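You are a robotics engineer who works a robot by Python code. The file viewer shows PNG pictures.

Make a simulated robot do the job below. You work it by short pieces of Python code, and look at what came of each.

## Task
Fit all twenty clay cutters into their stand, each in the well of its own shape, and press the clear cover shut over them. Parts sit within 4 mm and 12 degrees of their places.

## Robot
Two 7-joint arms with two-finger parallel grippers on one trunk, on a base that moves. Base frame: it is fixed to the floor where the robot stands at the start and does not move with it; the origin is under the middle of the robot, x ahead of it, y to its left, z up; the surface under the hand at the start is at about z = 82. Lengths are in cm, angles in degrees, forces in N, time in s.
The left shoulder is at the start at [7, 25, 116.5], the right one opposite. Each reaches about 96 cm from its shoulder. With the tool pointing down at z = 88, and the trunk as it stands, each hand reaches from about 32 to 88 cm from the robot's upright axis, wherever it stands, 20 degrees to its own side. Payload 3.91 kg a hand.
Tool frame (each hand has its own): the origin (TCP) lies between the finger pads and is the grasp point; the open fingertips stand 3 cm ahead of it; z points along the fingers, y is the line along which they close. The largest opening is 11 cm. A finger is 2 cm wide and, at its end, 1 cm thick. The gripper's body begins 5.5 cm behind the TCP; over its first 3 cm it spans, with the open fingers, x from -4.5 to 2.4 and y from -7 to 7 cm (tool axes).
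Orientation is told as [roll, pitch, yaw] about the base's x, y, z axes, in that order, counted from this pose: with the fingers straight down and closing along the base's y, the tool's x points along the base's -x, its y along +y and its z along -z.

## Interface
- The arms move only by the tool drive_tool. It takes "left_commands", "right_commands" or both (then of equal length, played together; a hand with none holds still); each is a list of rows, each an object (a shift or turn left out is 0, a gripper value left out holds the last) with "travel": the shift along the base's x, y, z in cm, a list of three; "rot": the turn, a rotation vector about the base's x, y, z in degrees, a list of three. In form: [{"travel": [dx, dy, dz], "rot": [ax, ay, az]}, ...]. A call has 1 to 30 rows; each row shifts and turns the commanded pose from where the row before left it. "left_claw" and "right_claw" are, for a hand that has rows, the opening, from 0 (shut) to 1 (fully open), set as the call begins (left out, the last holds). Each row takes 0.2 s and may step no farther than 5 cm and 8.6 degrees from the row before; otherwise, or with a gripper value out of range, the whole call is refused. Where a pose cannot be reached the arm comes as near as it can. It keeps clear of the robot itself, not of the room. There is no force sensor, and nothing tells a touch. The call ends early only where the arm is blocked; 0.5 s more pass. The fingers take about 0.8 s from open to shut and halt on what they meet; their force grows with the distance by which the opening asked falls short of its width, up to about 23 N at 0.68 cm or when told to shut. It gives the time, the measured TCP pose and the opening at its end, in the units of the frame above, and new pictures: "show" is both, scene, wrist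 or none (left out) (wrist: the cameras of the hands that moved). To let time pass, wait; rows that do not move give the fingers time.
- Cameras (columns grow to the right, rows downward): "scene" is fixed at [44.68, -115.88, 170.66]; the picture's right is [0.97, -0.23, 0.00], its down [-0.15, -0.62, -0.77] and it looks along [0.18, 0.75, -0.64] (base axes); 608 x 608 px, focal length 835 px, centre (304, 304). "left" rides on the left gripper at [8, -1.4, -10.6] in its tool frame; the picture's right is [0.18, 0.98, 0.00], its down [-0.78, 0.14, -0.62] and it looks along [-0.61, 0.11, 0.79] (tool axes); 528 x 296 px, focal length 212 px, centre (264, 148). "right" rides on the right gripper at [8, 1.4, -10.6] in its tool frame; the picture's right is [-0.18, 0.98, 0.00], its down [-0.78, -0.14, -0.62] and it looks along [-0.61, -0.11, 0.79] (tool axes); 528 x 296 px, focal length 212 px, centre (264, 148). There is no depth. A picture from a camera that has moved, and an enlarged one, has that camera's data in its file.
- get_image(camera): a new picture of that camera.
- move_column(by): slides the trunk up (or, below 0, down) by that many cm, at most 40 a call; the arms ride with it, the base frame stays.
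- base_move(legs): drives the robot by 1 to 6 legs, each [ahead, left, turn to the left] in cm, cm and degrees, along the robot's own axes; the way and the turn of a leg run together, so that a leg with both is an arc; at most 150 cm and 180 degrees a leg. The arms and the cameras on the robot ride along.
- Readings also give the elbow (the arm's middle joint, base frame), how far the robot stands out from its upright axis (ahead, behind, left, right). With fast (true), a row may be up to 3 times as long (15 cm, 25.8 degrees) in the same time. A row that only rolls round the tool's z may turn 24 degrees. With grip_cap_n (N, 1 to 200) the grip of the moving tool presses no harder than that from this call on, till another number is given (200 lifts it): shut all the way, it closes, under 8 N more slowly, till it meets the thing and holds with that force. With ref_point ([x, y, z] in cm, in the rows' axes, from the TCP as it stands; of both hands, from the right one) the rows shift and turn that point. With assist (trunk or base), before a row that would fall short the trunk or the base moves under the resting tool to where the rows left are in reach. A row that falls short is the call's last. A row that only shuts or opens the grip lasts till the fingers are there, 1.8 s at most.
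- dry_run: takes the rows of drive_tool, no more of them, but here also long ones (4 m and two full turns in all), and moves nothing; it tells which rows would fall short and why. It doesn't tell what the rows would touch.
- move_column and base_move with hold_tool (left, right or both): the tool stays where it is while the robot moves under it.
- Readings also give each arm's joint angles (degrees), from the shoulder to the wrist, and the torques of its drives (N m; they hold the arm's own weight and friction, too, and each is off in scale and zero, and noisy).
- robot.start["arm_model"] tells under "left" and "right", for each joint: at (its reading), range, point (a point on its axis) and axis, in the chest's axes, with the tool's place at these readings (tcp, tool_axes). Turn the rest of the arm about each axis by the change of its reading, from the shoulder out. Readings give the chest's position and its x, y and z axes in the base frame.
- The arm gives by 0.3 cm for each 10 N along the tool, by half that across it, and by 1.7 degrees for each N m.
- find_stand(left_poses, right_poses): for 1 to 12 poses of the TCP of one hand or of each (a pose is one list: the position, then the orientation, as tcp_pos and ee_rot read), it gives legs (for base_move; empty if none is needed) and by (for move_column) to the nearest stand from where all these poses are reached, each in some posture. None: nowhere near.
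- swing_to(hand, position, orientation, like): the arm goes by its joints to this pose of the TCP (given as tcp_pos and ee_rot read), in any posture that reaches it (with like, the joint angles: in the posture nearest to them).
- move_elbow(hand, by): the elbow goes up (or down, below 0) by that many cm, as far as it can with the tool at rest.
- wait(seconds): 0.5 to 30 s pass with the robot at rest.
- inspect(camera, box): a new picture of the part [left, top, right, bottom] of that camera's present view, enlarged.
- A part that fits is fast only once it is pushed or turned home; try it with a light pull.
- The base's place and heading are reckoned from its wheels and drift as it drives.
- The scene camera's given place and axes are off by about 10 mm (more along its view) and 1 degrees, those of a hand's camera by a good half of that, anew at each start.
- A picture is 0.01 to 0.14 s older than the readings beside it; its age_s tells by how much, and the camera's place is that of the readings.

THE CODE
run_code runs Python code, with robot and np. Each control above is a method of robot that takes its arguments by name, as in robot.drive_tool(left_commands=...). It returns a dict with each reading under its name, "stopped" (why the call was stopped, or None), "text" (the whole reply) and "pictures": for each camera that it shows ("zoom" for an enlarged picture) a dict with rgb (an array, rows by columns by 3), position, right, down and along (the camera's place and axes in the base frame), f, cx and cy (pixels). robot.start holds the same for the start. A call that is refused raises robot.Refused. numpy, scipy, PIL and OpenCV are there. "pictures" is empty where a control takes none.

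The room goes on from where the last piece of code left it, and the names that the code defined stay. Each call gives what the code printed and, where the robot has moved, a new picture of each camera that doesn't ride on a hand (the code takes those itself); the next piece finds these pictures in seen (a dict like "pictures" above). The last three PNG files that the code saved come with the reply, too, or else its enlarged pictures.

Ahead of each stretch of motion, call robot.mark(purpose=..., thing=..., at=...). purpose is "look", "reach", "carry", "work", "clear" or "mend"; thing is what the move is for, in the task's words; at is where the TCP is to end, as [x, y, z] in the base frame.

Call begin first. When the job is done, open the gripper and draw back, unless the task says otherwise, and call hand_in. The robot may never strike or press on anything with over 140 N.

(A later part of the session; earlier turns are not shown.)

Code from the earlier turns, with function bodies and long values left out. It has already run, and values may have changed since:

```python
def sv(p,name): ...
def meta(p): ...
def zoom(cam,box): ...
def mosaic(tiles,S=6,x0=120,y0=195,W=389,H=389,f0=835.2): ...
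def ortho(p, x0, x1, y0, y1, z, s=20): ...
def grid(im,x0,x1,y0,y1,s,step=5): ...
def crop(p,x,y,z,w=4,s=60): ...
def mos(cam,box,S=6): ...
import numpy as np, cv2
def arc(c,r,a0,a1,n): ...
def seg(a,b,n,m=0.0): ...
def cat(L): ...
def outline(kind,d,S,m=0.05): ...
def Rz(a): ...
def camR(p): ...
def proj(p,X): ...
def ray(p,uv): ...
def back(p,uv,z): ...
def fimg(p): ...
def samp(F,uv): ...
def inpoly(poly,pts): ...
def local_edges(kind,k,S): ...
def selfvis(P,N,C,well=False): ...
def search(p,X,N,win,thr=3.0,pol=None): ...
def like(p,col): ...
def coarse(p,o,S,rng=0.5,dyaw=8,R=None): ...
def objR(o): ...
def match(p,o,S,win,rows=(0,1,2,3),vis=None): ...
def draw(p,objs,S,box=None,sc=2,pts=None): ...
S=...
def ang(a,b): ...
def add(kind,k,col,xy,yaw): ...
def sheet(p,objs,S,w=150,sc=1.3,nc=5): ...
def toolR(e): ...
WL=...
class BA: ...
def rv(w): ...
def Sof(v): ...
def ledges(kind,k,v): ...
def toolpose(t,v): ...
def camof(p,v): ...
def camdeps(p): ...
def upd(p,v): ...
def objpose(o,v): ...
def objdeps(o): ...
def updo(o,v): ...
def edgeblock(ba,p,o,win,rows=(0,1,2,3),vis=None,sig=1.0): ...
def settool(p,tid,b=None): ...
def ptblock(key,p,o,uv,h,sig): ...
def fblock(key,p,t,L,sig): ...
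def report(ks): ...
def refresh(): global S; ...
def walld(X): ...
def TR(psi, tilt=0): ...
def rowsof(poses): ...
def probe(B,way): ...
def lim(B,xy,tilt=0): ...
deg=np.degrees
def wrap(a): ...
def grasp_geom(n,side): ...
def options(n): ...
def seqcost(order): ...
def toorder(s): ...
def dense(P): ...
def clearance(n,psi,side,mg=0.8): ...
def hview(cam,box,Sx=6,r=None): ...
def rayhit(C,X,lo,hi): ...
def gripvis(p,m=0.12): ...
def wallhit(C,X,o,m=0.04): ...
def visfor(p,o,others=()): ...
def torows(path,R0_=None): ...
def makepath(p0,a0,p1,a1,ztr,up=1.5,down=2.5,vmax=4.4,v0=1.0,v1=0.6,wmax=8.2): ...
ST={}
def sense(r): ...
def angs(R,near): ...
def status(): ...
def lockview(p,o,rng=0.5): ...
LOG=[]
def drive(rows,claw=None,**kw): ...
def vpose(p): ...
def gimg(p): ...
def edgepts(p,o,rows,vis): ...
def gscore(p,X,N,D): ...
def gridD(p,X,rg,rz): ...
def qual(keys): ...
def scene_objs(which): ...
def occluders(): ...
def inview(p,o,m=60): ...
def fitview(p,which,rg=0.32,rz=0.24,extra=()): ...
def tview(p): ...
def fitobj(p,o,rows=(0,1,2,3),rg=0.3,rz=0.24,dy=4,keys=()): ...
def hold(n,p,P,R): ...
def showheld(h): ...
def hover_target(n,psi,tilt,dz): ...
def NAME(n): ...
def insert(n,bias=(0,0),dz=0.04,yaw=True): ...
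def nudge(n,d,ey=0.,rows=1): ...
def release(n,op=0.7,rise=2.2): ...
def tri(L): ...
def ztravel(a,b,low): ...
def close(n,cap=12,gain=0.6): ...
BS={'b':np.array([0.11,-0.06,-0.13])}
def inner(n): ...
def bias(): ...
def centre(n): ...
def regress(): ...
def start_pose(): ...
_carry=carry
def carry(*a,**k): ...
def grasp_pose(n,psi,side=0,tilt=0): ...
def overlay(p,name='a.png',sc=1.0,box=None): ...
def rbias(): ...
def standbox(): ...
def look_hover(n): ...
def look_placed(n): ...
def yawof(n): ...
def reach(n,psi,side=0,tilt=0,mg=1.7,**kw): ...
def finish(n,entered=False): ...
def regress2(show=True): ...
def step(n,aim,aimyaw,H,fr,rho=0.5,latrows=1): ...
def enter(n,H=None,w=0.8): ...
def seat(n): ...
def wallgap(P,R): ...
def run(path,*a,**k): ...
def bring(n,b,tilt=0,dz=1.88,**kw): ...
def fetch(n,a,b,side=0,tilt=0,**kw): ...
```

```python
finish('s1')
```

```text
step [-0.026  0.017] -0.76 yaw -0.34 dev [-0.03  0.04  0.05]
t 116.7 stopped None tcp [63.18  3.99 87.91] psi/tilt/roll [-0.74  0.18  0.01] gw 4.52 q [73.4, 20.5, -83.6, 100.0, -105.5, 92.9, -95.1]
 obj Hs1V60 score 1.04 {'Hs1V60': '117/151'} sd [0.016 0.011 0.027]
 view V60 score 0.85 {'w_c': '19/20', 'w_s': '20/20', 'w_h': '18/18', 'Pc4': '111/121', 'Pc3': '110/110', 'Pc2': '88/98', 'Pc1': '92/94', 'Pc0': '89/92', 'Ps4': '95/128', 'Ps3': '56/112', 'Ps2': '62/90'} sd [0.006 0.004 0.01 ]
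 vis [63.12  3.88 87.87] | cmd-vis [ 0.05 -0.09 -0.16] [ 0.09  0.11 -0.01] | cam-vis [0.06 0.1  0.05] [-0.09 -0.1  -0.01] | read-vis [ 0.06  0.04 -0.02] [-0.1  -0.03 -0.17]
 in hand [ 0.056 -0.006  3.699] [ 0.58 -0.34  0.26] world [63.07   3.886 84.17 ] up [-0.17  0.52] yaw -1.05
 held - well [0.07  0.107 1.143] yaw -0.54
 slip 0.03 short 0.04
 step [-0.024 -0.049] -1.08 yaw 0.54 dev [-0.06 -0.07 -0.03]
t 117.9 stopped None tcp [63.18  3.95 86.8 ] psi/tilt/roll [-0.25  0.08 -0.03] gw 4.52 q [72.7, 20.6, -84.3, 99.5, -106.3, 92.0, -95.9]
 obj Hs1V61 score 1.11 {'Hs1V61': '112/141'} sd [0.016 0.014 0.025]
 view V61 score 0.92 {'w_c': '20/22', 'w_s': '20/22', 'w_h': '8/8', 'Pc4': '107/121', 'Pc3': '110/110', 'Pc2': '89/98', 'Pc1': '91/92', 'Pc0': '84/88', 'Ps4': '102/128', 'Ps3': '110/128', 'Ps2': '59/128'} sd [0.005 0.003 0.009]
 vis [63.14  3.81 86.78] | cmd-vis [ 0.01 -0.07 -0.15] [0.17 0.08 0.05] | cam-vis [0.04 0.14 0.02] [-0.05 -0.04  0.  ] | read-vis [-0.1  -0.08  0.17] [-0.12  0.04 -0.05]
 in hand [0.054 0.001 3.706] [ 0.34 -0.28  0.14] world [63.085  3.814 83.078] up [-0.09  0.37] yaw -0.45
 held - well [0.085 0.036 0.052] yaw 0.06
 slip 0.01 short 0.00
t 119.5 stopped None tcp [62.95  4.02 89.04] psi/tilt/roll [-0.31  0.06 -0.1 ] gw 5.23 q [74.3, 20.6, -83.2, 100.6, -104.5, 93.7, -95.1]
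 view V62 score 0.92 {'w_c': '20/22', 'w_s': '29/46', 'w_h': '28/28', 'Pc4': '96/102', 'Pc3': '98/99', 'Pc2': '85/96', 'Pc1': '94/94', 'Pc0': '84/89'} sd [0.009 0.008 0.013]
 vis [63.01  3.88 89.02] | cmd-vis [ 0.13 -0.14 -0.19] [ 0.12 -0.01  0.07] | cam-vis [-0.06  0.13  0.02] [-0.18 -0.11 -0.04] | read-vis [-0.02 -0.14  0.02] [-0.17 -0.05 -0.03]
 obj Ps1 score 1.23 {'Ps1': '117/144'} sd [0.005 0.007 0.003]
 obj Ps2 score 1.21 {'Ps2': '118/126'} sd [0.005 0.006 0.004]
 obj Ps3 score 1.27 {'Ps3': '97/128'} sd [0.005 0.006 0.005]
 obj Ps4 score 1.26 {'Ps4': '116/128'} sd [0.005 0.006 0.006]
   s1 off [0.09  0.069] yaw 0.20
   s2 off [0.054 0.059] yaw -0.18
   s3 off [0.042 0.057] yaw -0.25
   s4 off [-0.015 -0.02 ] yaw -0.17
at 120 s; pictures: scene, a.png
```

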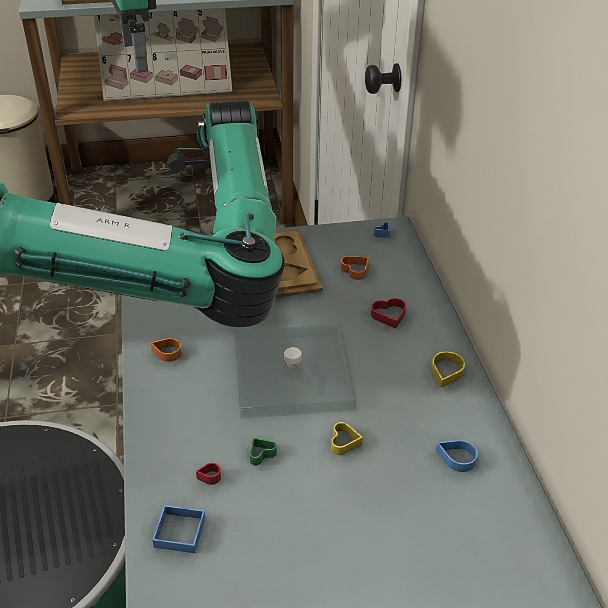

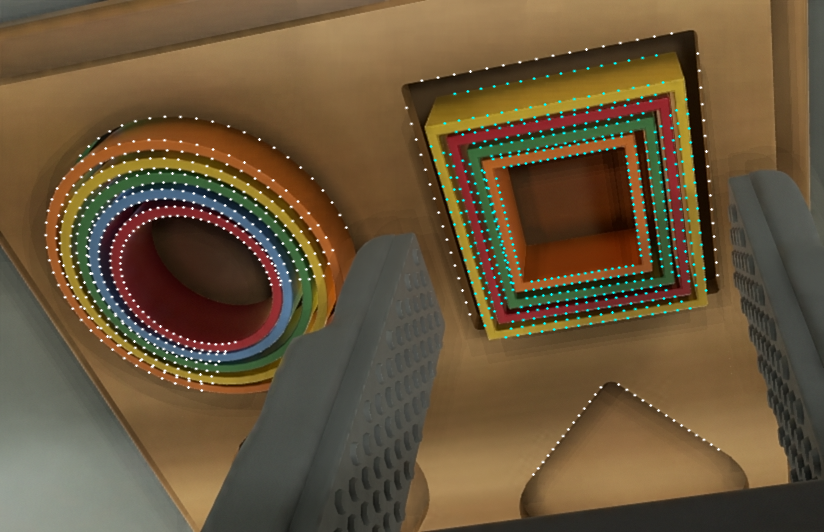

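```python
fetch('s0',yawof('s0'),0)
```

```text
t 124.2 stopped None tcp [ 46.11 -50.73  85.94] psi/tilt/roll [-22.08  -0.03   0.17] gw 6.93 q [61.2, 106.2, -87.6, 125.3, -98.7, 64.5, -130.7]
 view V63 score 0.92 {'o_s0': '159/174', 'o_d4': '49/49'} sd [0.008 0.009 0.012]
 vis [ 46.1  -50.73  85.94] | cmd-vis [-0.05 -0.17 -0.25] [ 0.02  0.02 -0.1 ] | cam-vis [ 0.01 -0.    0.  ] [ 0.   -0.02 -0.01] | read-vis [-0.01  0.06  0.03] [ 0.03 -0.06 -0.03]
 target-vis [-0.14 -0.13 -0.11]
t 125.3 stopped None tcp [ 45.92 -50.9   85.73] psi/tilt/roll [-22.13   0.15   0.18] gw 5.17 q [60.9, 106.6, -87.9, 125.3, -98.8, 64.0, -131.2]
 expected width 5.18 corr [-0.09 -0.08 -0.06]
 obj Hs0V64 score 1.14 {'Hs0V64': '140/152'} sd [0.016 0.008 0.026]
 view V64 score 0.98 {'o_d4': '63/63'} sd [0.064 0.021 0.066]
 in hand [-0.012 -0.001  3.769] [-0.06  0.2  -0.09] world [ 45.929 -50.917  82.036] up [ 0.01 -0.06] yaw -22.24
t 130.9 stopped None tcp [63.13  3.77 88.56] psi/tilt/roll [-0.29  0.25  0.28] gw 5.12 q [72.3, 20.6, -81.7, 100.4, -106.4, 94.3, -95.7]
 obj Hs0V65 score 1.13 {'Hs0V65': '139/155'} sd [0.015 0.008 0.025]
 view V65 score 0.84 {'w_c': '17/20', 'w_s': '18/18', 'w_h': '22/22', 'Pc4': '98/103', 'Pc3': '98/99', 'Pc2': '84/95', 'Pc1': '92/93', 'Pc0': '87/92', 'Ps4': '87/123', 'Ps3': '86/111', 'Ps2': '72/92', 'Ps1': '49/89'} sd [0.007 0.005 0.01 ]
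 vis [63.1   3.87 88.61] | cmd-vis [ 0.05 -0.08 -0.08] [-0.17  0.35  0.02] | cam-vis [ 0.03 -0.1  -0.06] [-0.   -0.02  0.03] | read-vis [ 0.02 -0.04  0.08] [ 0.01  0.03 -0.18]
 in hand [-0.014  0.01   3.758] [-0.01  0.15 -0.08] world [63.127  3.899 84.858] up [-0.12 -0.14] yaw -0.45
 held - well [0.127 0.121 1.831] yaw 0.06
 held - inner [0.037 0.052] yaw -0.14
at 131 s; pictures: scene, a.png
```

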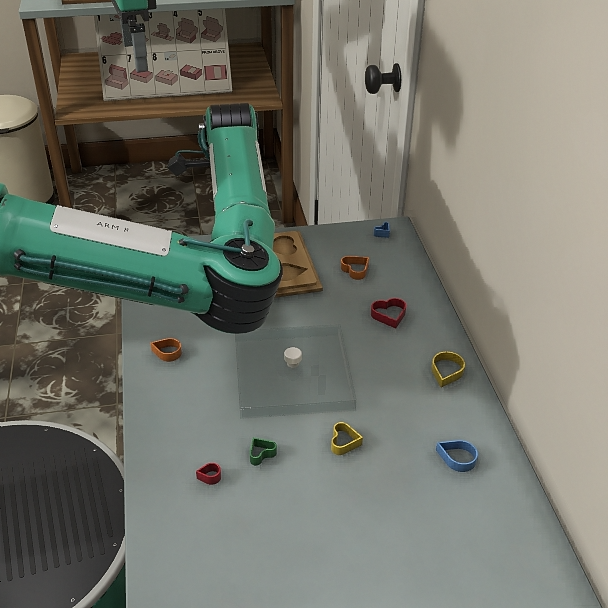

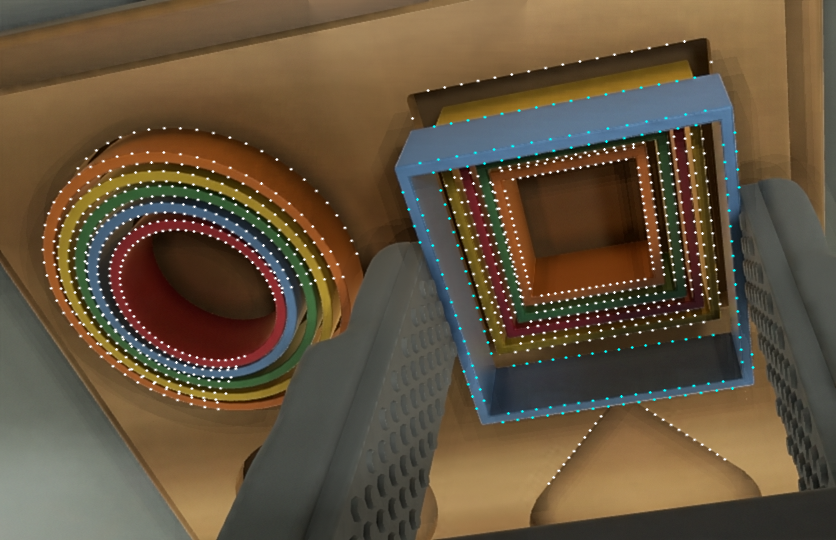

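```python
finish('s0')
```

```text
step [-0.032 -0.043] -1.09 yaw 0.00 dev [-0.04 -0.04  0.05]
t 132.2 stopped None tcp [62.9   3.75 87.7 ] psi/tilt/roll [-0.38  0.17  0.25] gw 5.12 q [71.5, 20.6, -82.3, 100.2, -107.2, 93.5, -95.9]
 obj Hs0V66 score 1.08 {'Hs0V66': '117/140'} sd [0.015 0.009 0.024]
 view V66 score 0.87 {'w_c': '16/19', 'w_s': '17/17', 'w_h': '14/14', 'Pc4': '92/97', 'Pc3': '92/94', 'Pc2': '79/88', 'Pc1': '86/87', 'Pc0': '83/86', 'Ps4': '110/128', 'Ps3': '116/128', 'Ps2': '102/128', 'Ps1': '86/95'} sd [0.006 0.004 0.009]
 vis [63.01  3.78 87.61] | cmd-vis [ 0.11 -0.03 -0.17] [-0.19  0.21  0.06] | cam-vis [-0.11 -0.02  0.08] [-0.06 -0.08 -0.03] | read-vis [-0.01 -0.01 -0.03] [-0.01 -0.11 -0.14]
 in hand [-0.01  -0.004  3.752] [0.45 0.16 0.07] world [63.025  3.793 83.862] up [0.03 0.3 ] yaw -0.63
 held - well [0.025 0.014 0.835] yaw -0.12
 slip 0.02 short 0.06
 step [-0.028 -0.017] -0.76 yaw 0.00 dev [ 0.01  0.01 -0.03]
t 133.4 stopped None tcp [63.13  3.83 86.96] psi/tilt/roll [-0.32  0.29  0.25] gw 5.12 q [71.1, 20.7, -82.7, 99.8, -107.7, 93.0, -96.1]
 obj Hs0V67 score 1.20 {'Hs0V67': '143/153'} sd [0.015 0.008 0.024]
 view V67 score 0.90 {'w_c': '16/18', 'w_s': '16/17', 'w_h': '8/8', 'Pc4': '92/97', 'Pc3': '90/94', 'Pc2': '80/88', 'Pc1': '82/85', 'Pc0': '80/84', 'Ps4': '107/128', 'Ps3': '114/128', 'Ps2': '118/128', 'Ps1': '74/108'} sd [0.005 0.003 0.009]
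 vis [63.07  3.71 86.93] | cmd-vis [ 0.02  0.02 -0.24] [-0.18  0.18  0.11] | cam-vis [0.06 0.12 0.03] [-0.05 -0.24  0.09] | read-vis [ 0.06 -0.04  0.06] [ 0.   -0.14 -0.09]
 in hand [-0.016  0.003  3.76 ] [ 0.12  0.07 -0.04] world [63.09   3.734 83.166] up [-0.03 -0.02] yaw -0.57
 held - well [ 0.09  -0.045  0.14 ] yaw -0.06
 slip 0.02 short 0.09
t 135.3 stopped None tcp [63.04  3.74 88.89] psi/tilt/roll [-0.38  0.18  0.22] gw 5.95 q [72.7, 20.8, -81.6, 100.6, -105.8, 94.6, -95.7]
 view V68 score 0.92 {'w_c': '18/19', 'w_s': '17/17', 'w_h': '28/28', 'w_d': '6/6', 'Pc4': '89/94', 'Pc3': '93/93', 'Pc2': '81/90', 'Pc1': '84/85', 'Pc0': '79/82'} sd [0.008 0.009 0.014]
 vis [63.08  3.66 89.02] | cmd-vis [ 0.01  0.07 -0.13] [-0.14  0.33  0.06] | cam-vis [-0.04  0.08 -0.13] [-0.04  0.03 -0.03] | read-vis [-0.1  -0.06  0.11] [-0.06  0.11 -0.14]
 obj Ps0 score 1.22 {'Ps0': '142/144'} sd [0.005 0.006 0.003]
 obj Ps1 score 1.27 {'Ps1': '121/128'} sd [0.005 0.005 0.003]
 obj Ps2 score 1.22 {'Ps2': '123/128'} sd [0.005 0.005 0.004]
 obj Ps3 score 1.23 {'Ps3': '124/128'} sd [0.005 0.005 0.005]
 obj Ps4 score 1.27 {'Ps4': '112/128'} sd [0.005 0.006 0.006]
   s0 off [ 0.086 -0.051] yaw -0.01
   s1 off [0.074 0.01 ] yaw 0.00
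   s2 off [0.048 0.048] yaw -0.09
   s3 off [0.034 0.045] yaw -0.18
   s4 off [-0.023 -0.039] yaw -0.16
at 135 s; pictures: scene, a.png
```

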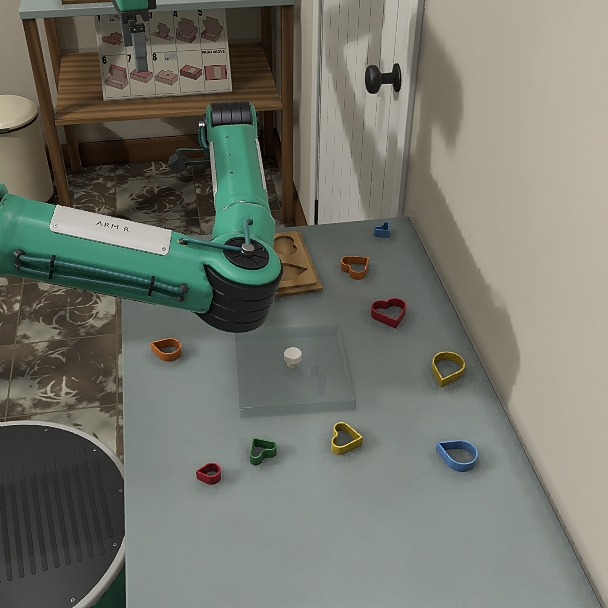

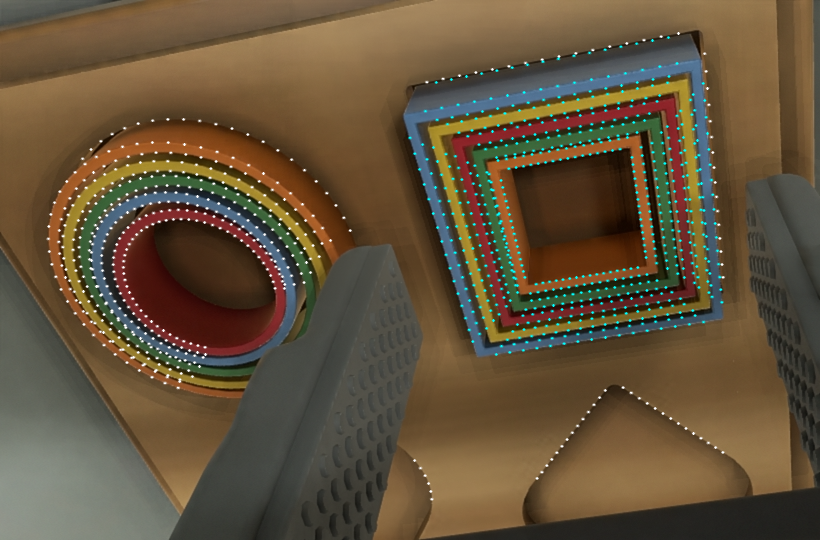

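```python
def hpsi(n,side,near):
    a=yawof(n)+side*(90-deg(S['hAl']))-90; return near+(a-near+90)%180-90
ST['dbg']=True
print(hpsi('h4',-1,-21.7))
p=reach('h4',hpsi('h4',-1,-21.7),-1,12,mg=1.9)
```

```text
-21.748059309316588
t 138.4 stopped None tcp [90.35  5.83 86.  ] psi/tilt/roll [-21.8   12.28  -0.26] gw 4.73 q [78.7, -3.3, -84.1, 33.1, -113.0, 78.9, -114.1]
 view V69 score 0.73 {'o_h4': '159/180'} sd [0.023 0.016 0.033]
 vis [90.35  5.73 85.98] | cmd-vis [ 0.11 -0.04 -0.18] [0.45 0.24 0.15] | cam-vis [-0.    0.1   0.02] [ 0.01 -0.01 -0.  ] | read-vis [ 0.05 -0.05 -0.08] [ 0.11  0.04 -0.04]
 target-vis [ 0.03 -0.01 -0.03]
at 138 s; pictures: scene, c.png
```

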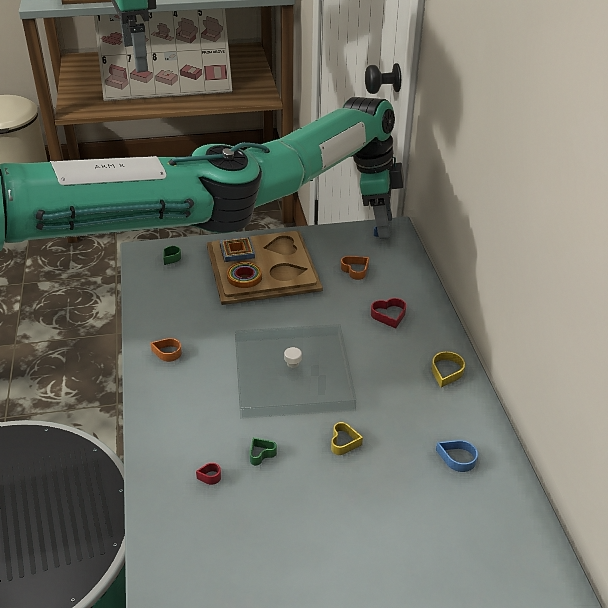

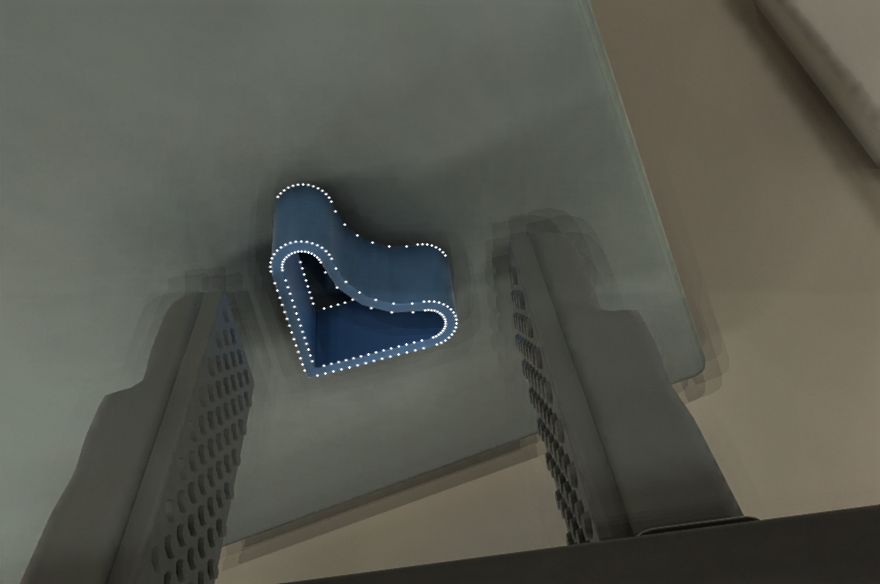

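```python
bring('h4',-139.1,12,ztr=None) if False else bring('h4',-139.1,12); ST['dbg']=False
```

```text
t 139.8 stopped None tcp [90.33  5.86 85.99] psi/tilt/roll [-21.74  12.04  -0.09] gw 2.8 q [78.8, -3.2, -84.0, 33.2, -112.9, 79.0, -114.2]
 expected width 2.80 corr [0. 0. 0.]
 obj Hh4V70 score 0.95 {'Hh4V70': '127/149'} sd [0.024 0.01  0.045]
 in hand [1.002 0.017 3.796] [-0.01 -0.08  0.48] world [90.163  5.937 82.07 ] up [ 0.03 -0.33] yaw -63.49
t 145.1 stopped None tcp [71.34  3.72 88.95] psi/tilt/roll [-138.76   12.32    0.16] gw 2.79 q [78.8, 12.9, -85.7, 75.6, -95.7, 99.9, 27.7]
 obj Hh4V71 score 0.99 {'Hh4V71': '103/130'} sd [0.02  0.009 0.038]
 view V71 score 0.88 {'w_c': '17/18', 'w_s': '18/18', 'w_h': '47/47', 'w_d': '45/45', 'Pc2': '5/5', 'Pc1': '19/19', 'Pc0': '25/25', 'Ps0': '18/20'} sd [0.009 0.009 0.014]
 vis [71.33  3.63 88.89] | cmd-vis [ 0.23 -0.07 -0.21] [ 0.46 -0.13  0.11] | cam-vis [0.01 0.08 0.07] [0.07 0.14 0.01] | read-vis [0.06 0.01 0.01] [-0.02  0.04  0.04]
 in hand [1.01  0.014 3.809] [0.18 0.1  0.77] world [71.489  3.726 84.95 ] up [-0.47  0.35] yaw 179.16
 held - well [-0.145  0.022  1.923] yaw -0.34
 held - inner [-0.145  0.022] yaw -0.34
at 145 s; pictures: scene, b.png, a.png
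```

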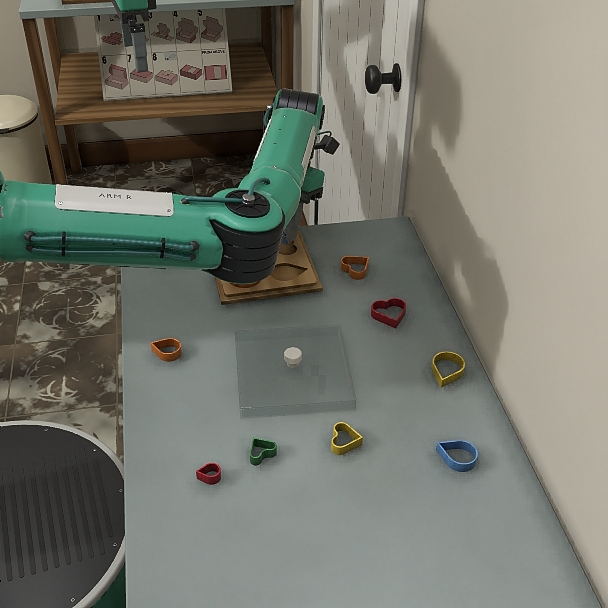

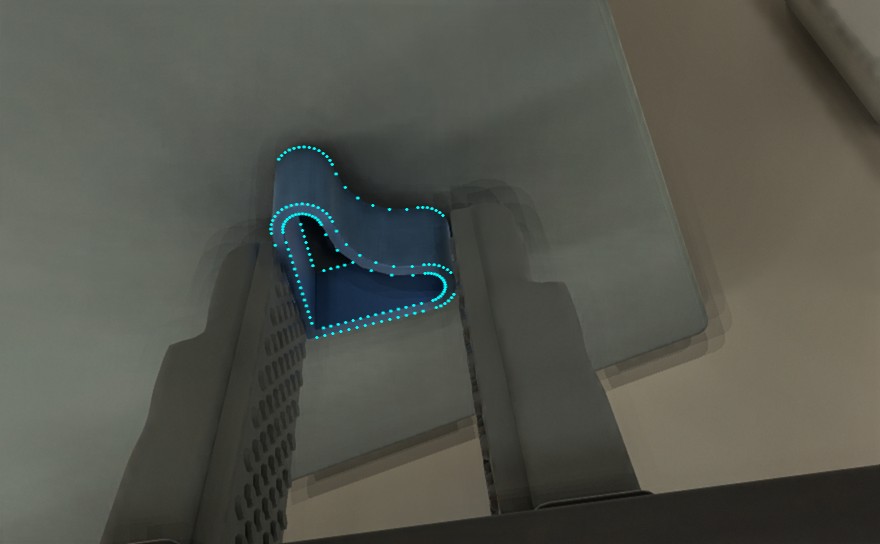

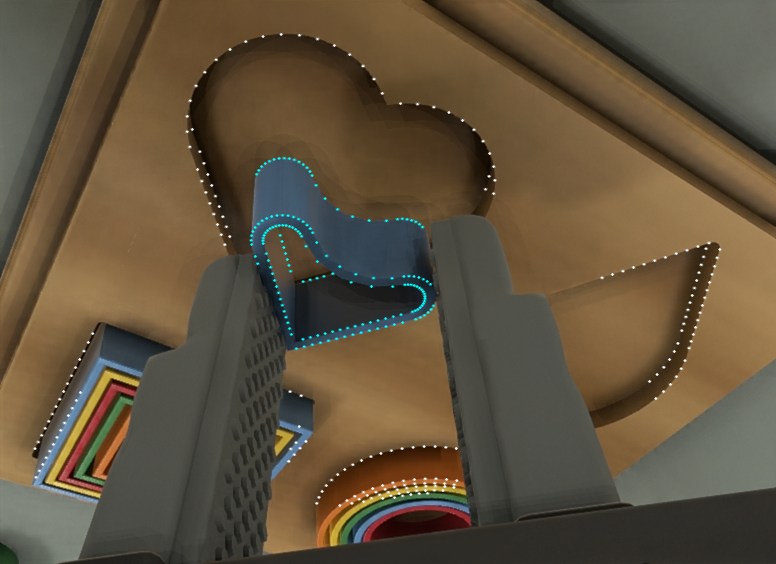

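```python
finish('h4',True)
```

```text
step [0.041 0.006] -1.84 yaw 0.34 dev [ 0.13 -0.04 -0.05]
t 146.8 stopped None tcp [71.49  3.66 87.05] psi/tilt/roll [-138.29   12.4     0.31] gw 2.79 q [77.7, 12.6, -86.5, 74.6, -96.7, 98.6, 26.4]
 obj Hh4V72 score 1.00 {'Hh4V72': '118/142'} sd [0.021 0.009 0.039]
 view V72 score 0.86 {'w_s': '17/17', 'w_h': '43/43', 'w_d': '39/39', 'Ps0': '5/11'} sd [0.01  0.007 0.014]
 vis [71.53  3.54 87.07] | cmd-vis [ 0.07  0.03 -0.23] [ 0.57 -0.21 -0.08] | cam-vis [-0.04  0.12 -0.02] [ 0.    0.02 -0.04] | read-vis [-0.06  0.09  0.01] [0.02 0.04 0.01]
 in hand [1.017 0.021 3.786] [ 0.14 -0.03  0.54] world [71.691  3.631 83.158] up [-0.29  0.53] yaw 179.92
 held - well [ 0.058 -0.072  0.132] yaw 0.42
 slip 0.02 short 0.08
t 148.5 stopped None tcp [71.43  3.58 89.34] psi/tilt/roll [-138.21   12.06   -0.03] gw 3.48 q [79.2, 13.1, -85.5, 76.0, -95.4, 100.0, 27.2]
 view V73 score 0.93 {'w_c': '20/22', 'w_s': '15/15', 'w_h': '55/55', 'w_d': '34/34', 'Pc3': '9/9', 'Pc2': '27/27', 'Pc1': '33/33', 'Pc0': '38/38', 'Ps1': '9/9', 'Ps0': '18/18'} sd [0.009 0.009 0.014]
 vis [71.39  3.6  89.32] | cmd-vis [ 0.21 -0.03 -0.28] [ 0.07 -0.06 -0.08] | cam-vis [ 0.04 -0.03  0.02] [-0.01  0.15  0.04] | read-vis [ 0.05 -0.01 -0.04] [ 0.01  0.23 -0.08]
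 obj Ph4 score 1.12 {'Ph4': '137/167'} sd [0.006 0.006 0.005]
   h4 off [0.015 0.015] yaw 0.66
at 149 s; pictures: scene, a.png
```

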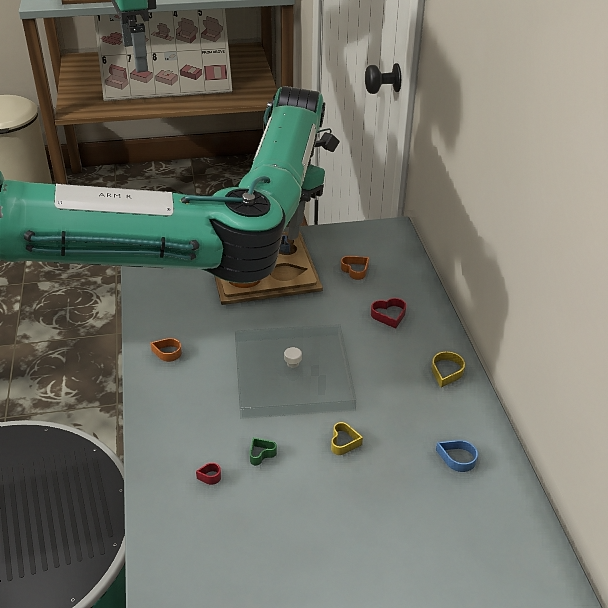

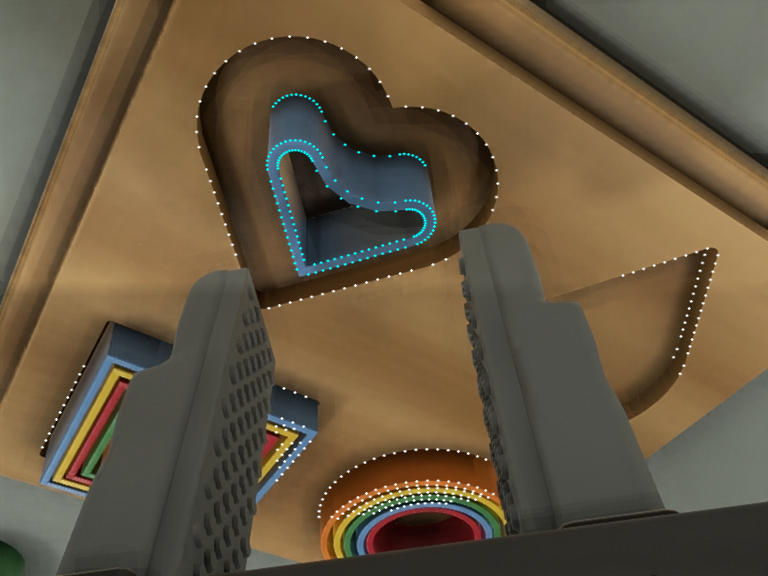

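```python
fetch('h3',hpsi('h3',1,-109.9),-41.8,1)
```

```text
t 153.1 stopped None tcp [ 58.78 -40.76  85.66] psi/tilt/roll [-110.07    0.26   -0.09] gw 5.06 q [66.2, 82.1, -83.2, 116.5, -100.8, 76.7, -28.4]
 view V74 score 0.75 {'o_h3': '150/185'} sd [0.013 0.017 0.034]
 vis [ 58.71 -40.8   85.78] | cmd-vis [ 0.07  0.09 -0.12] [ 0.29 -0.08  0.28] | cam-vis [ 0.07  0.04 -0.12] [-0.01 -0.02  0.01] | read-vis [-0.02  0.08  0.05] [-0.08 -0.09 -0.12]
 target-vis [-0.04  0.11  0.05]
t 154.3 stopped None tcp [ 58.83 -40.72  85.77] psi/tilt/roll [-110.03    0.27   -0.27] gw 3.34 q [66.3, 82.0, -83.2, 116.4, -100.5, 76.8, -28.6]
 expected width 3.40 corr [0. 0. 0.]
 obj Hh3V75 score 0.99 {'Hh3V75': '129/162'} sd [0.027 0.011 0.042]
 view V75 score 0.00 {} sd [0.12 0.12 0.12]
 in hand [-0.684  0.014  3.726] [-0.27 -0.05 -0.22] world [ 58.587 -41.382  82.052] up [-0.09  0.09] yaw 111.71
t 159.4 stopped None tcp [71.12  4.02 88.51] psi/tilt/roll [-42.22   0.18  -0.15] gw 3.34 q [78.5, 17.6, -87.0, 84.9, -101.1, 88.7, -64.6]
 obj Hh3V76 score 0.97 {'Hh3V76': '136/157'} sd [0.024 0.01  0.039]
 view V76 score 0.95 {'w_c': '24/31', 'w_s': '4/4', 'w_h': '32/33', 'w_d': '24/25', 'Pc4': '109/128', 'Pc3': '126/128', 'Pc2': '119/128', 'Pc1': '128/128', 'Pc0': '126/128', 'Ps4': '91/119', 'Ps3': '71/107', 'Ps2': '63/98', 'Ps1': '76/95', 'Ps0': '66/91', 'Ph4': '32/50'} sd [0.005 0.004 0.009]
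 vis [71.19  4.12 88.54] | cmd-vis [ 0.04  0.01 -0.08] [0.36 0.1  0.1 ] | cam-vis [-0.08 -0.11 -0.03] [ 0.13 -0.11  0.03] | read-vis [-0.03  0.05  0.13] [ 0.15 -0.15 -0.05]
 in hand [-0.683  0.016  3.742] [-0.17  0.09 -0.1 ] world [71.706  3.654 84.8  ] up [ 0.14 -0.08] yaw 179.36
 held - well [ 0.073 -0.05   1.774] yaw -0.14
 held - inner [ 0.058 -0.065] yaw -0.80
at 159 s; pictures: scene, a.png
```

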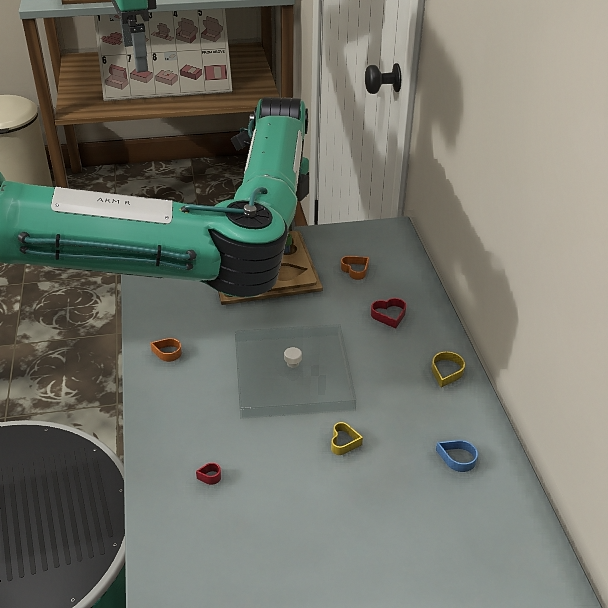

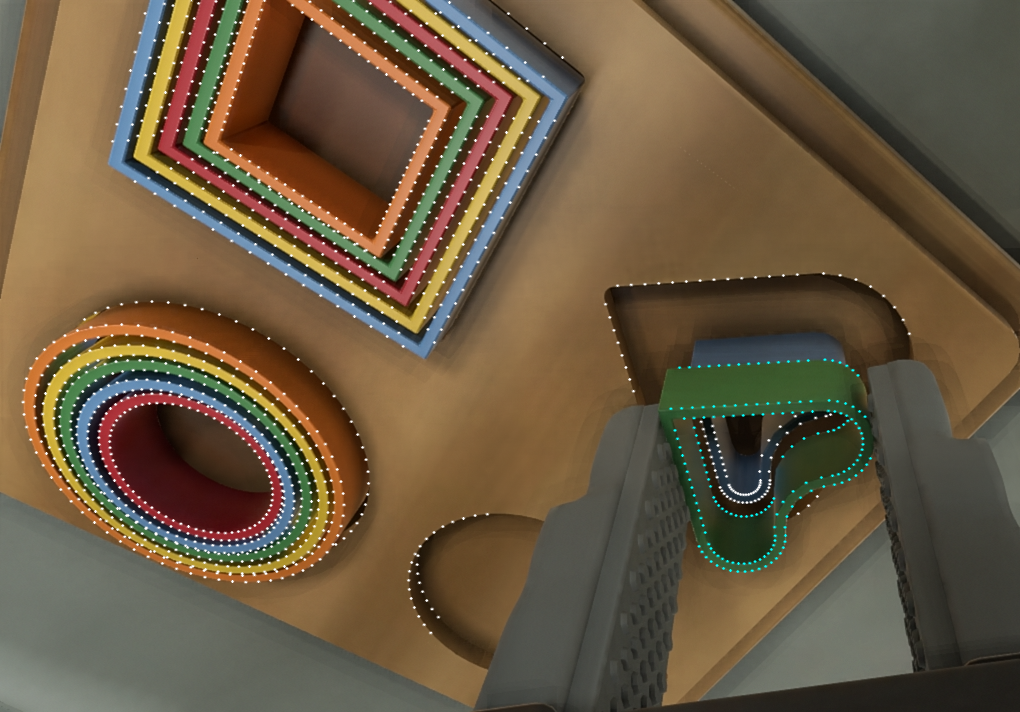

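```python
finish('h3')
```

```text
step [-0.036  0.036] -0.73 yaw 0.67 dev [-0.06  0.03  0.08]
t 160.5 stopped None tcp [71.28  4.19 88.03] psi/tilt/roll [-41.51   0.24  -0.32] gw 3.34 q [78.2, 17.4, -87.3, 84.5, -101.4, 88.3, -65.6]
 obj Hh3V77 score 0.98 {'Hh3V77': '130/156'} sd [0.024 0.01  0.038]
 view V77 score 0.94 {'w_c': '24/30', 'w_s': '4/4', 'w_h': '32/32', 'w_d': '27/28', 'Pc4': '110/128', 'Pc3': '126/128', 'Pc2': '118/128', 'Pc1': '128/128', 'Pc0': '119/121', 'Ps4': '85/118', 'Ps3': '66/105', 'Ps2': '63/98', 'Ps1': '73/94', 'Ps0': '64/91', 'Ph4': '38/57'} sd [0.005 0.004 0.008]
 vis [71.23  4.15 87.94] | cmd-vis [-0.03  0.03 -0.21] [ 0.47  0.01 -0.03] | cam-vis [0.05 0.04 0.09] [ 0.07 -0.14 -0.06] | read-vis [-0.   0.1  0.1] [ 0.11 -0.12  0.16]
 in hand [-0.687  0.011  3.741] [-0.05 -0.   -0.09] world [71.742  3.669 84.203] up [0.25 0.18] yaw -179.86
 held - well [ 0.109 -0.035  1.177] yaw 0.65
 slip 0.01 short 0.08
 step [-0.012  0.007] -1.09 yaw -0.65 dev [-0.12  0.05 -0.05]
t 161.7 stopped None tcp [71.1   4.2  86.97] psi/tilt/roll [-41.96   0.22  -0.42] gw 3.34 q [77.4, 17.3, -87.7, 84.1, -102.0, 87.6, -65.3]
 obj Hh3V78 score 0.91 {'Hh3V78': '126/153'} sd [0.023 0.012 0.035]
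 view V78 score 0.92 {'w_c': '24/31', 'w_s': '5/5', 'w_h': '35/38', 'w_d': '25/26', 'Pc4': '113/128', 'Pc3': '126/128', 'Pc2': '110/121', 'Pc1': '108/109', 'Pc0': '98/100', 'Ps4': '87/122', 'Ps3': '65/109', 'Ps2': '65/102', 'Ps1': '67/98', 'Ps0': '69/93', 'Ph4': '44/114'} sd [0.004 0.003 0.008]
 vis [71.19  4.12 86.91] | cmd-vis [-0.    0.06 -0.27] [ 0.56 -0.02 -0.2 ] | cam-vis [-0.09  0.08  0.07] [ 0.1  -0.07 -0.04] | read-vis [-0.01 -0.07 -0.01] [ 0.13 -0.07  0.02]
 in hand [-0.682  0.035  3.719] [-0.72 -0.18 -0.34] world [71.708  3.65  83.188] up [-0.31 -0.12] yaw 179.93
 held - well [ 0.075 -0.054  0.162] yaw 0.43
 slip 0.04 short 0.11
t 163.4 stopped None tcp [71.24  4.31 89.17] psi/tilt/roll [-41.9    0.31  -0.34] gw 4.01 q [79.0, 17.4, -86.8, 84.8, -100.6, 89.3, -64.9]
 view V79 score 0.96 {'w_c': '23/31', 'w_s': '4/4', 'w_h': '50/51', 'w_d': '18/21', 'Pc4': '112/128', 'Pc3': '127/128', 'Pc2': '120/128', 'Pc1': '128/128', 'Pc0': '127/128', 'Ps4': '95/118', 'Ps3': '75/107', 'Ps2': '70/98', 'Ps1': '82/94', 'Ps0': '65/91'} sd [0.006 0.005 0.01 ]
 vis [71.19  4.2  89.03] | cmd-vis [-0.01 -0.02 -0.2 ] [ 0.54 -0.03 -0.18] | cam-vis [0.05 0.11 0.14] [ 0.08 -0.2   0.05] | read-vis [-0.08 -0.02  0.02] [ 0.04 -0.01  0.04]
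 obj Ph3 score 1.07 {'Ph3': '149/159'} sd [0.006 0.006 0.005]
 obj Ph4 score 1.27 {'Ph4': '133/140'} sd [0.006 0.006 0.005]
   h3 off [ 0.058 -0.076] yaw 0.23
   h4 off [ 0.067 -0.004] yaw 0.07
at 163 s; pictures: scene, a.png
```

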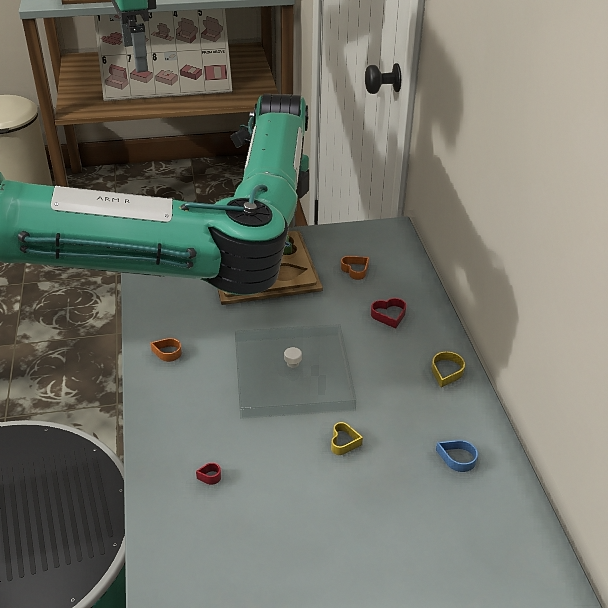

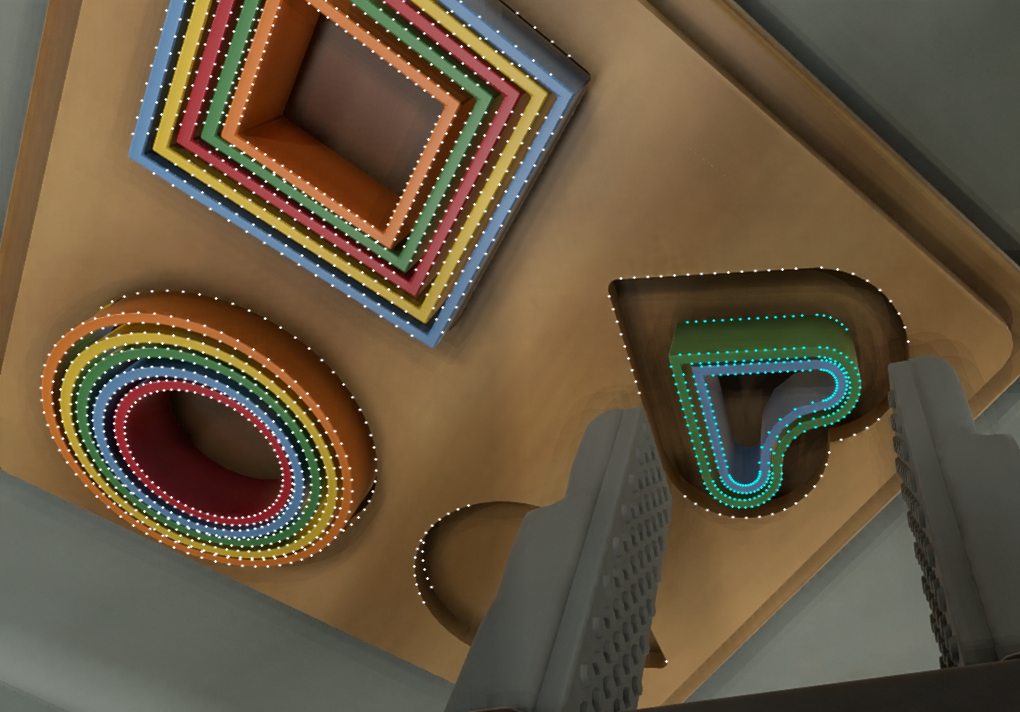

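```python
fetch('h2',hpsi('h2',1,-63.3),-221.8,1)
```

```text
t 167.8 stopped None tcp [ 69.42 -41.94  85.82] psi/tilt/roll [-63.01   0.    -0.02] gw 5.75 q [73.2, 70.7, -85.4, 97.1, -97.0, 79.3, -84.2]
 view V80 score 0.94 {'o_h2': '169/180'} sd [0.009 0.013 0.027]
 vis [ 69.46 -42.01  85.89] | cmd-vis [ 0.17  0.   -0.24] [ 0.26 -0.07 -0.29] | cam-vis [-0.04  0.07 -0.07] [ 0.   -0.01 -0.01] | read-vis [-0.02  0.06  0.13] [ 0.02 -0.03  0.1 ]
 target-vis [ 0.1   0.01 -0.05]
t 169.2 stopped None tcp [ 69.49 -41.93  85.91] psi/tilt/roll [-63.48   0.05   0.16] gw 3.95 q [73.1, 70.8, -85.4, 97.3, -97.2, 79.2, -83.6]
 expected width 4.00 corr [0. 0. 0.]
 obj Hh2V81 score 1.17 {'Hh2V81': '151/164'} sd [0.019 0.012 0.034]
 in hand [ 0.71  -0.004  3.886] [ 0.36  0.12 -0.51] world [ 69.185 -41.292  82.026] up [0.18 0.01] yaw -21.97
t 175.5 stopped None tcp [71.24  4.04 88.84] psi/tilt/roll [-221.96    0.15    0.1 ] gw 3.99 q [75.6, 17.5, -81.8, 85.0, -104.1, 92.3, 114.2]
 obj Hh2V82 score 1.08 {'Hh2V82': '114/164'} sd [0.019 0.012 0.034]
 view V82 score 0.88 {'w_c': '13/31', 'w_s': '2/10', 'w_h': '28/29', 'w_d': '41/52', 'Pc4': '101/126', 'Pc3': '122/128', 'Pc2': '113/125', 'Pc1': '110/111', 'Pc0': '96/102', 'Ps4': '3/3', 'Ps3': '11/12', 'Ps2': '18/22', 'Ps1': '30/30', 'Ps0': '32/32', 'Ph4': '58/84', 'Ph3': '46/57'} sd [0.005 0.008 0.011]
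 vis [71.29  4.07 88.75] | cmd-vis [-0.08  0.04 -0.14] [-0.22 -0.26 -0.06] | cam-vis [-0.05 -0.03  0.09] [ 0.03  0.05 -0.02] | read-vis [-0.02  0.05  0.08] [ 0.06 -0.06 -0.06]
 in hand [0.727 0.005 3.861] [ 0.47  0.63 -0.59] world [71.815  3.582 84.887] up [-0.63  0.09] yaw 179.65
 held - well [ 0.182 -0.122  1.86 ] yaw 0.15
 held - inner [ 0.124 -0.046] yaw -0.07
at 176 s; pictures: scene, a.png
```

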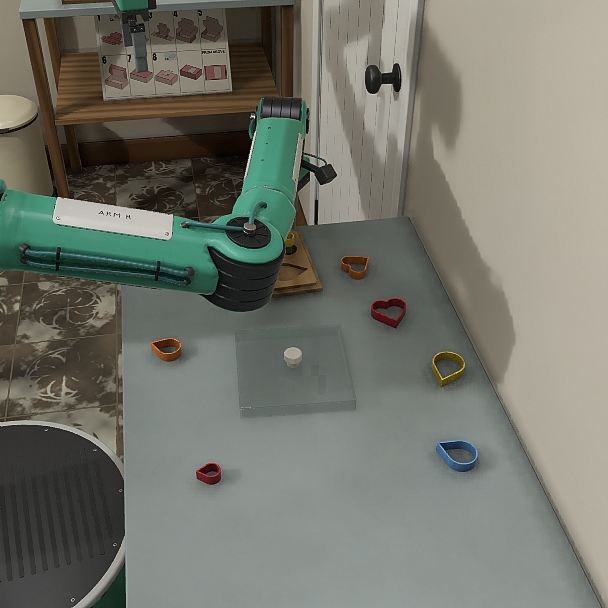

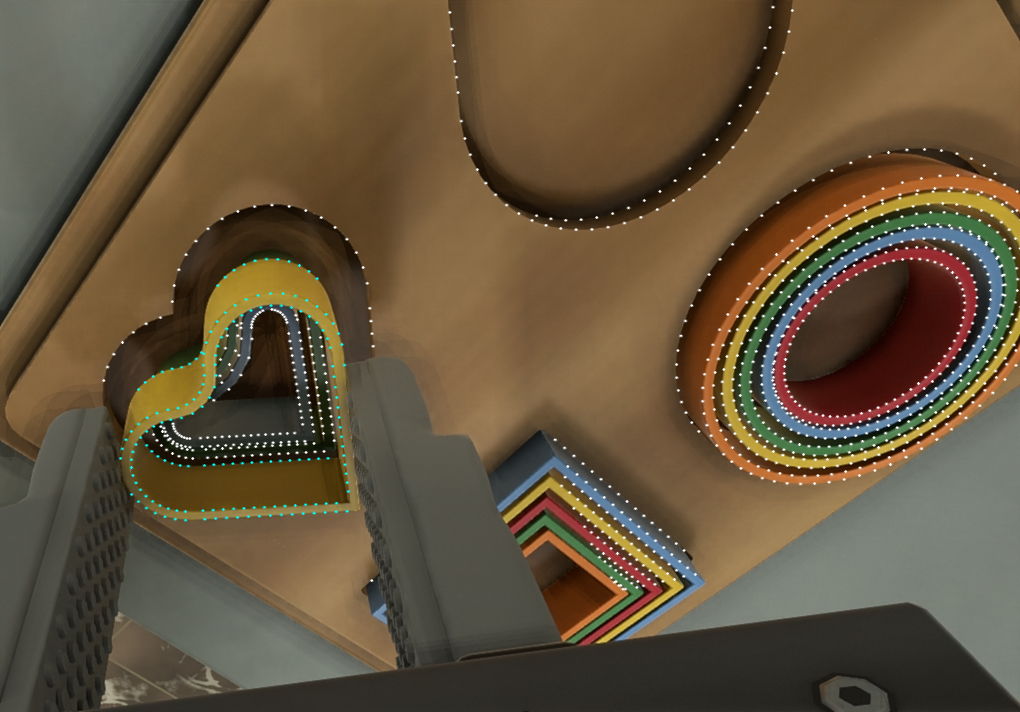

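```python
def bias(at=None):
    at=ST['vp'] if at is None else at; LL=[l for l in LOG if 58<l[3][0]<76 and l[3][1]>-9]
    L=np.array([l[1]-l[3] for l in LL]); d=np.array([np.linalg.norm(l[3][:2]-at[:2]) for l in LL]); w=0.88**np.arange(len(L))[::-1]*np.exp(-(d-d.min())/10); return (L*w[:,None]).sum(0)/w.sum()
def carry(n,*a,**k):
    BS['b']=bias(WL[n[0]]['pos']); return _carry(n,*a,**k)
print(bias())
finish('h2')
```

```text
[ 0.03555383  0.00540907 -0.18792882]
 step [-0.077  0.04 ] -0.8 yaw 0.00 dev [-0.11  0.04  0.05]
t 176.6 stopped None tcp [71.19  4.03 87.89] psi/tilt/roll [-222.02    0.2     0.03] gw 3.99 q [75.1, 17.4, -82.1, 84.9, -104.5, 91.8, 114.2]
 obj Hh2V83 score 1.04 {'Hh2V83': '114/163'} sd [0.018 0.013 0.033]
 view V83 score 0.86 {'w_c': '13/30', 'w_s': '9/16', 'w_h': '23/27', 'w_d': '41/52', 'Pc4': '108/128', 'Pc3': '108/110', 'Pc2': '96/103', 'Pc1': '97/98', 'Pc0': '88/94', 'Ps3': '6/6', 'Ps2': '12/17', 'Ps1': '26/26', 'Ps0': '29/30', 'Ph4': '70/110', 'Ph3': '70/82'} sd [0.004 0.007 0.01 ]
 vis [71.21  4.08 88.02] | cmd-vis [-0.07  0.07 -0.21] [-0.34 -0.26 -0.04] | cam-vis [-0.01 -0.05 -0.14] [-0.01  0.04 -0.06] | read-vis [ 0.01 -0.1   0.07] [-0.05 -0.05 -0.04]
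 in hand [0.734 0.007 3.85 ] [ 0.46  0.76 -0.64] world [71.738  3.596 84.172] up [-0.73  0.07] yaw 179.68
 held - well [ 0.105 -0.107  1.145] yaw 0.18
 slip 0.01 short 0.05
 step [-0.033  0.06 ] -1.08 yaw 0.00 dev [-0.09  0.05 -0.02]
t 178.0 stopped None tcp [70.93  4.12 86.99] psi/tilt/roll [-222.01    0.12    0.03] gw 3.94 q [74.3, 17.4, -82.6, 84.8, -105.2, 90.9, 114.2]
 obj Hh2V84 score 1.07 {'Hh2V84': '117/150'} sd [0.019 0.013 0.032]
 view V84 score 0.92 {'w_c': '7/27', 'w_s': '3/9', 'w_h': '14/24', 'w_d': '39/52', 'Pc4': '77/96', 'Pc3': '86/88', 'Pc2': '76/85', 'Pc1': '82/83', 'Pc0': '76/81', 'Ps2': '4/8', 'Ps1': '18/18', 'Ps0': '21/21', 'Ph4': '88/140', 'Ph3': '40/118'} sd [0.004 0.006 0.01 ]
 vis [71.03  4.14 86.9 ] | cmd-vis [ 0.07  0.07 -0.17] [-0.29 -0.28 -0.03] | cam-vis [-0.09 -0.02  0.08] [-0.01 -0.05 -0.05] | read-vis [ 0.03 -0.04  0.08] [-0.01 -0.08 -0.04]
 in hand [0.733 0.011 3.846] [ 0.39  0.51 -0.74] world [71.556  3.647 83.055] up [-0.47 -0.  ] yaw 179.78
 held - well [-0.078 -0.057  0.028] yaw 0.28
 slip 0.01 short -0.02
t 179.7 stopped None tcp [71.23  4.16 89.13] psi/tilt/roll [-221.94    0.15    0.07] gw 4.65 q [75.8, 17.4, -81.6, 85.2, -103.9, 92.7, 114.4]
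 view V85 score 0.94 {'w_c': '16/31', 'w_s': '4/9', 'w_h': '54/55', 'w_d': '44/49', 'Pc4': '100/127', 'Pc3': '124/128', 'Pc2': '111/128', 'Pc1': '122/122', 'Pc0': '96/110', 'Ps2': '2/2', 'Ps1': '17/18', 'Ps0': '34/37'} sd [0.006 0.009 0.012]
 vis [71.16  4.14 89.1 ] | cmd-vis [-0.06  0.07 -0.17] [-0.29 -0.23 -0.06] | cam-vis [0.07 0.02 0.03] [-0.03  0.05 -0.  ] | read-vis [-0.02  0.01  0.04] [-0.08  0.04 -0.06]
 obj Ph2 score 1.25 {'Ph2': '139/159'} sd [0.005 0.006 0.004]
 obj Ph3 score 1.22 {'Ph3': '111/139'} sd [0.006 0.006 0.005]
 obj Ph4 score 1.29 {'Ph4': '128/140'} sd [0.005 0.006 0.005]
   h2 off [-0.09  -0.063] yaw 0.06
   h3 off [ 0.001 -0.079] yaw -0.03
   h4 off [ 0.049 -0.002] yaw -0.11
at 180 s; pictures: scene, a.png
```

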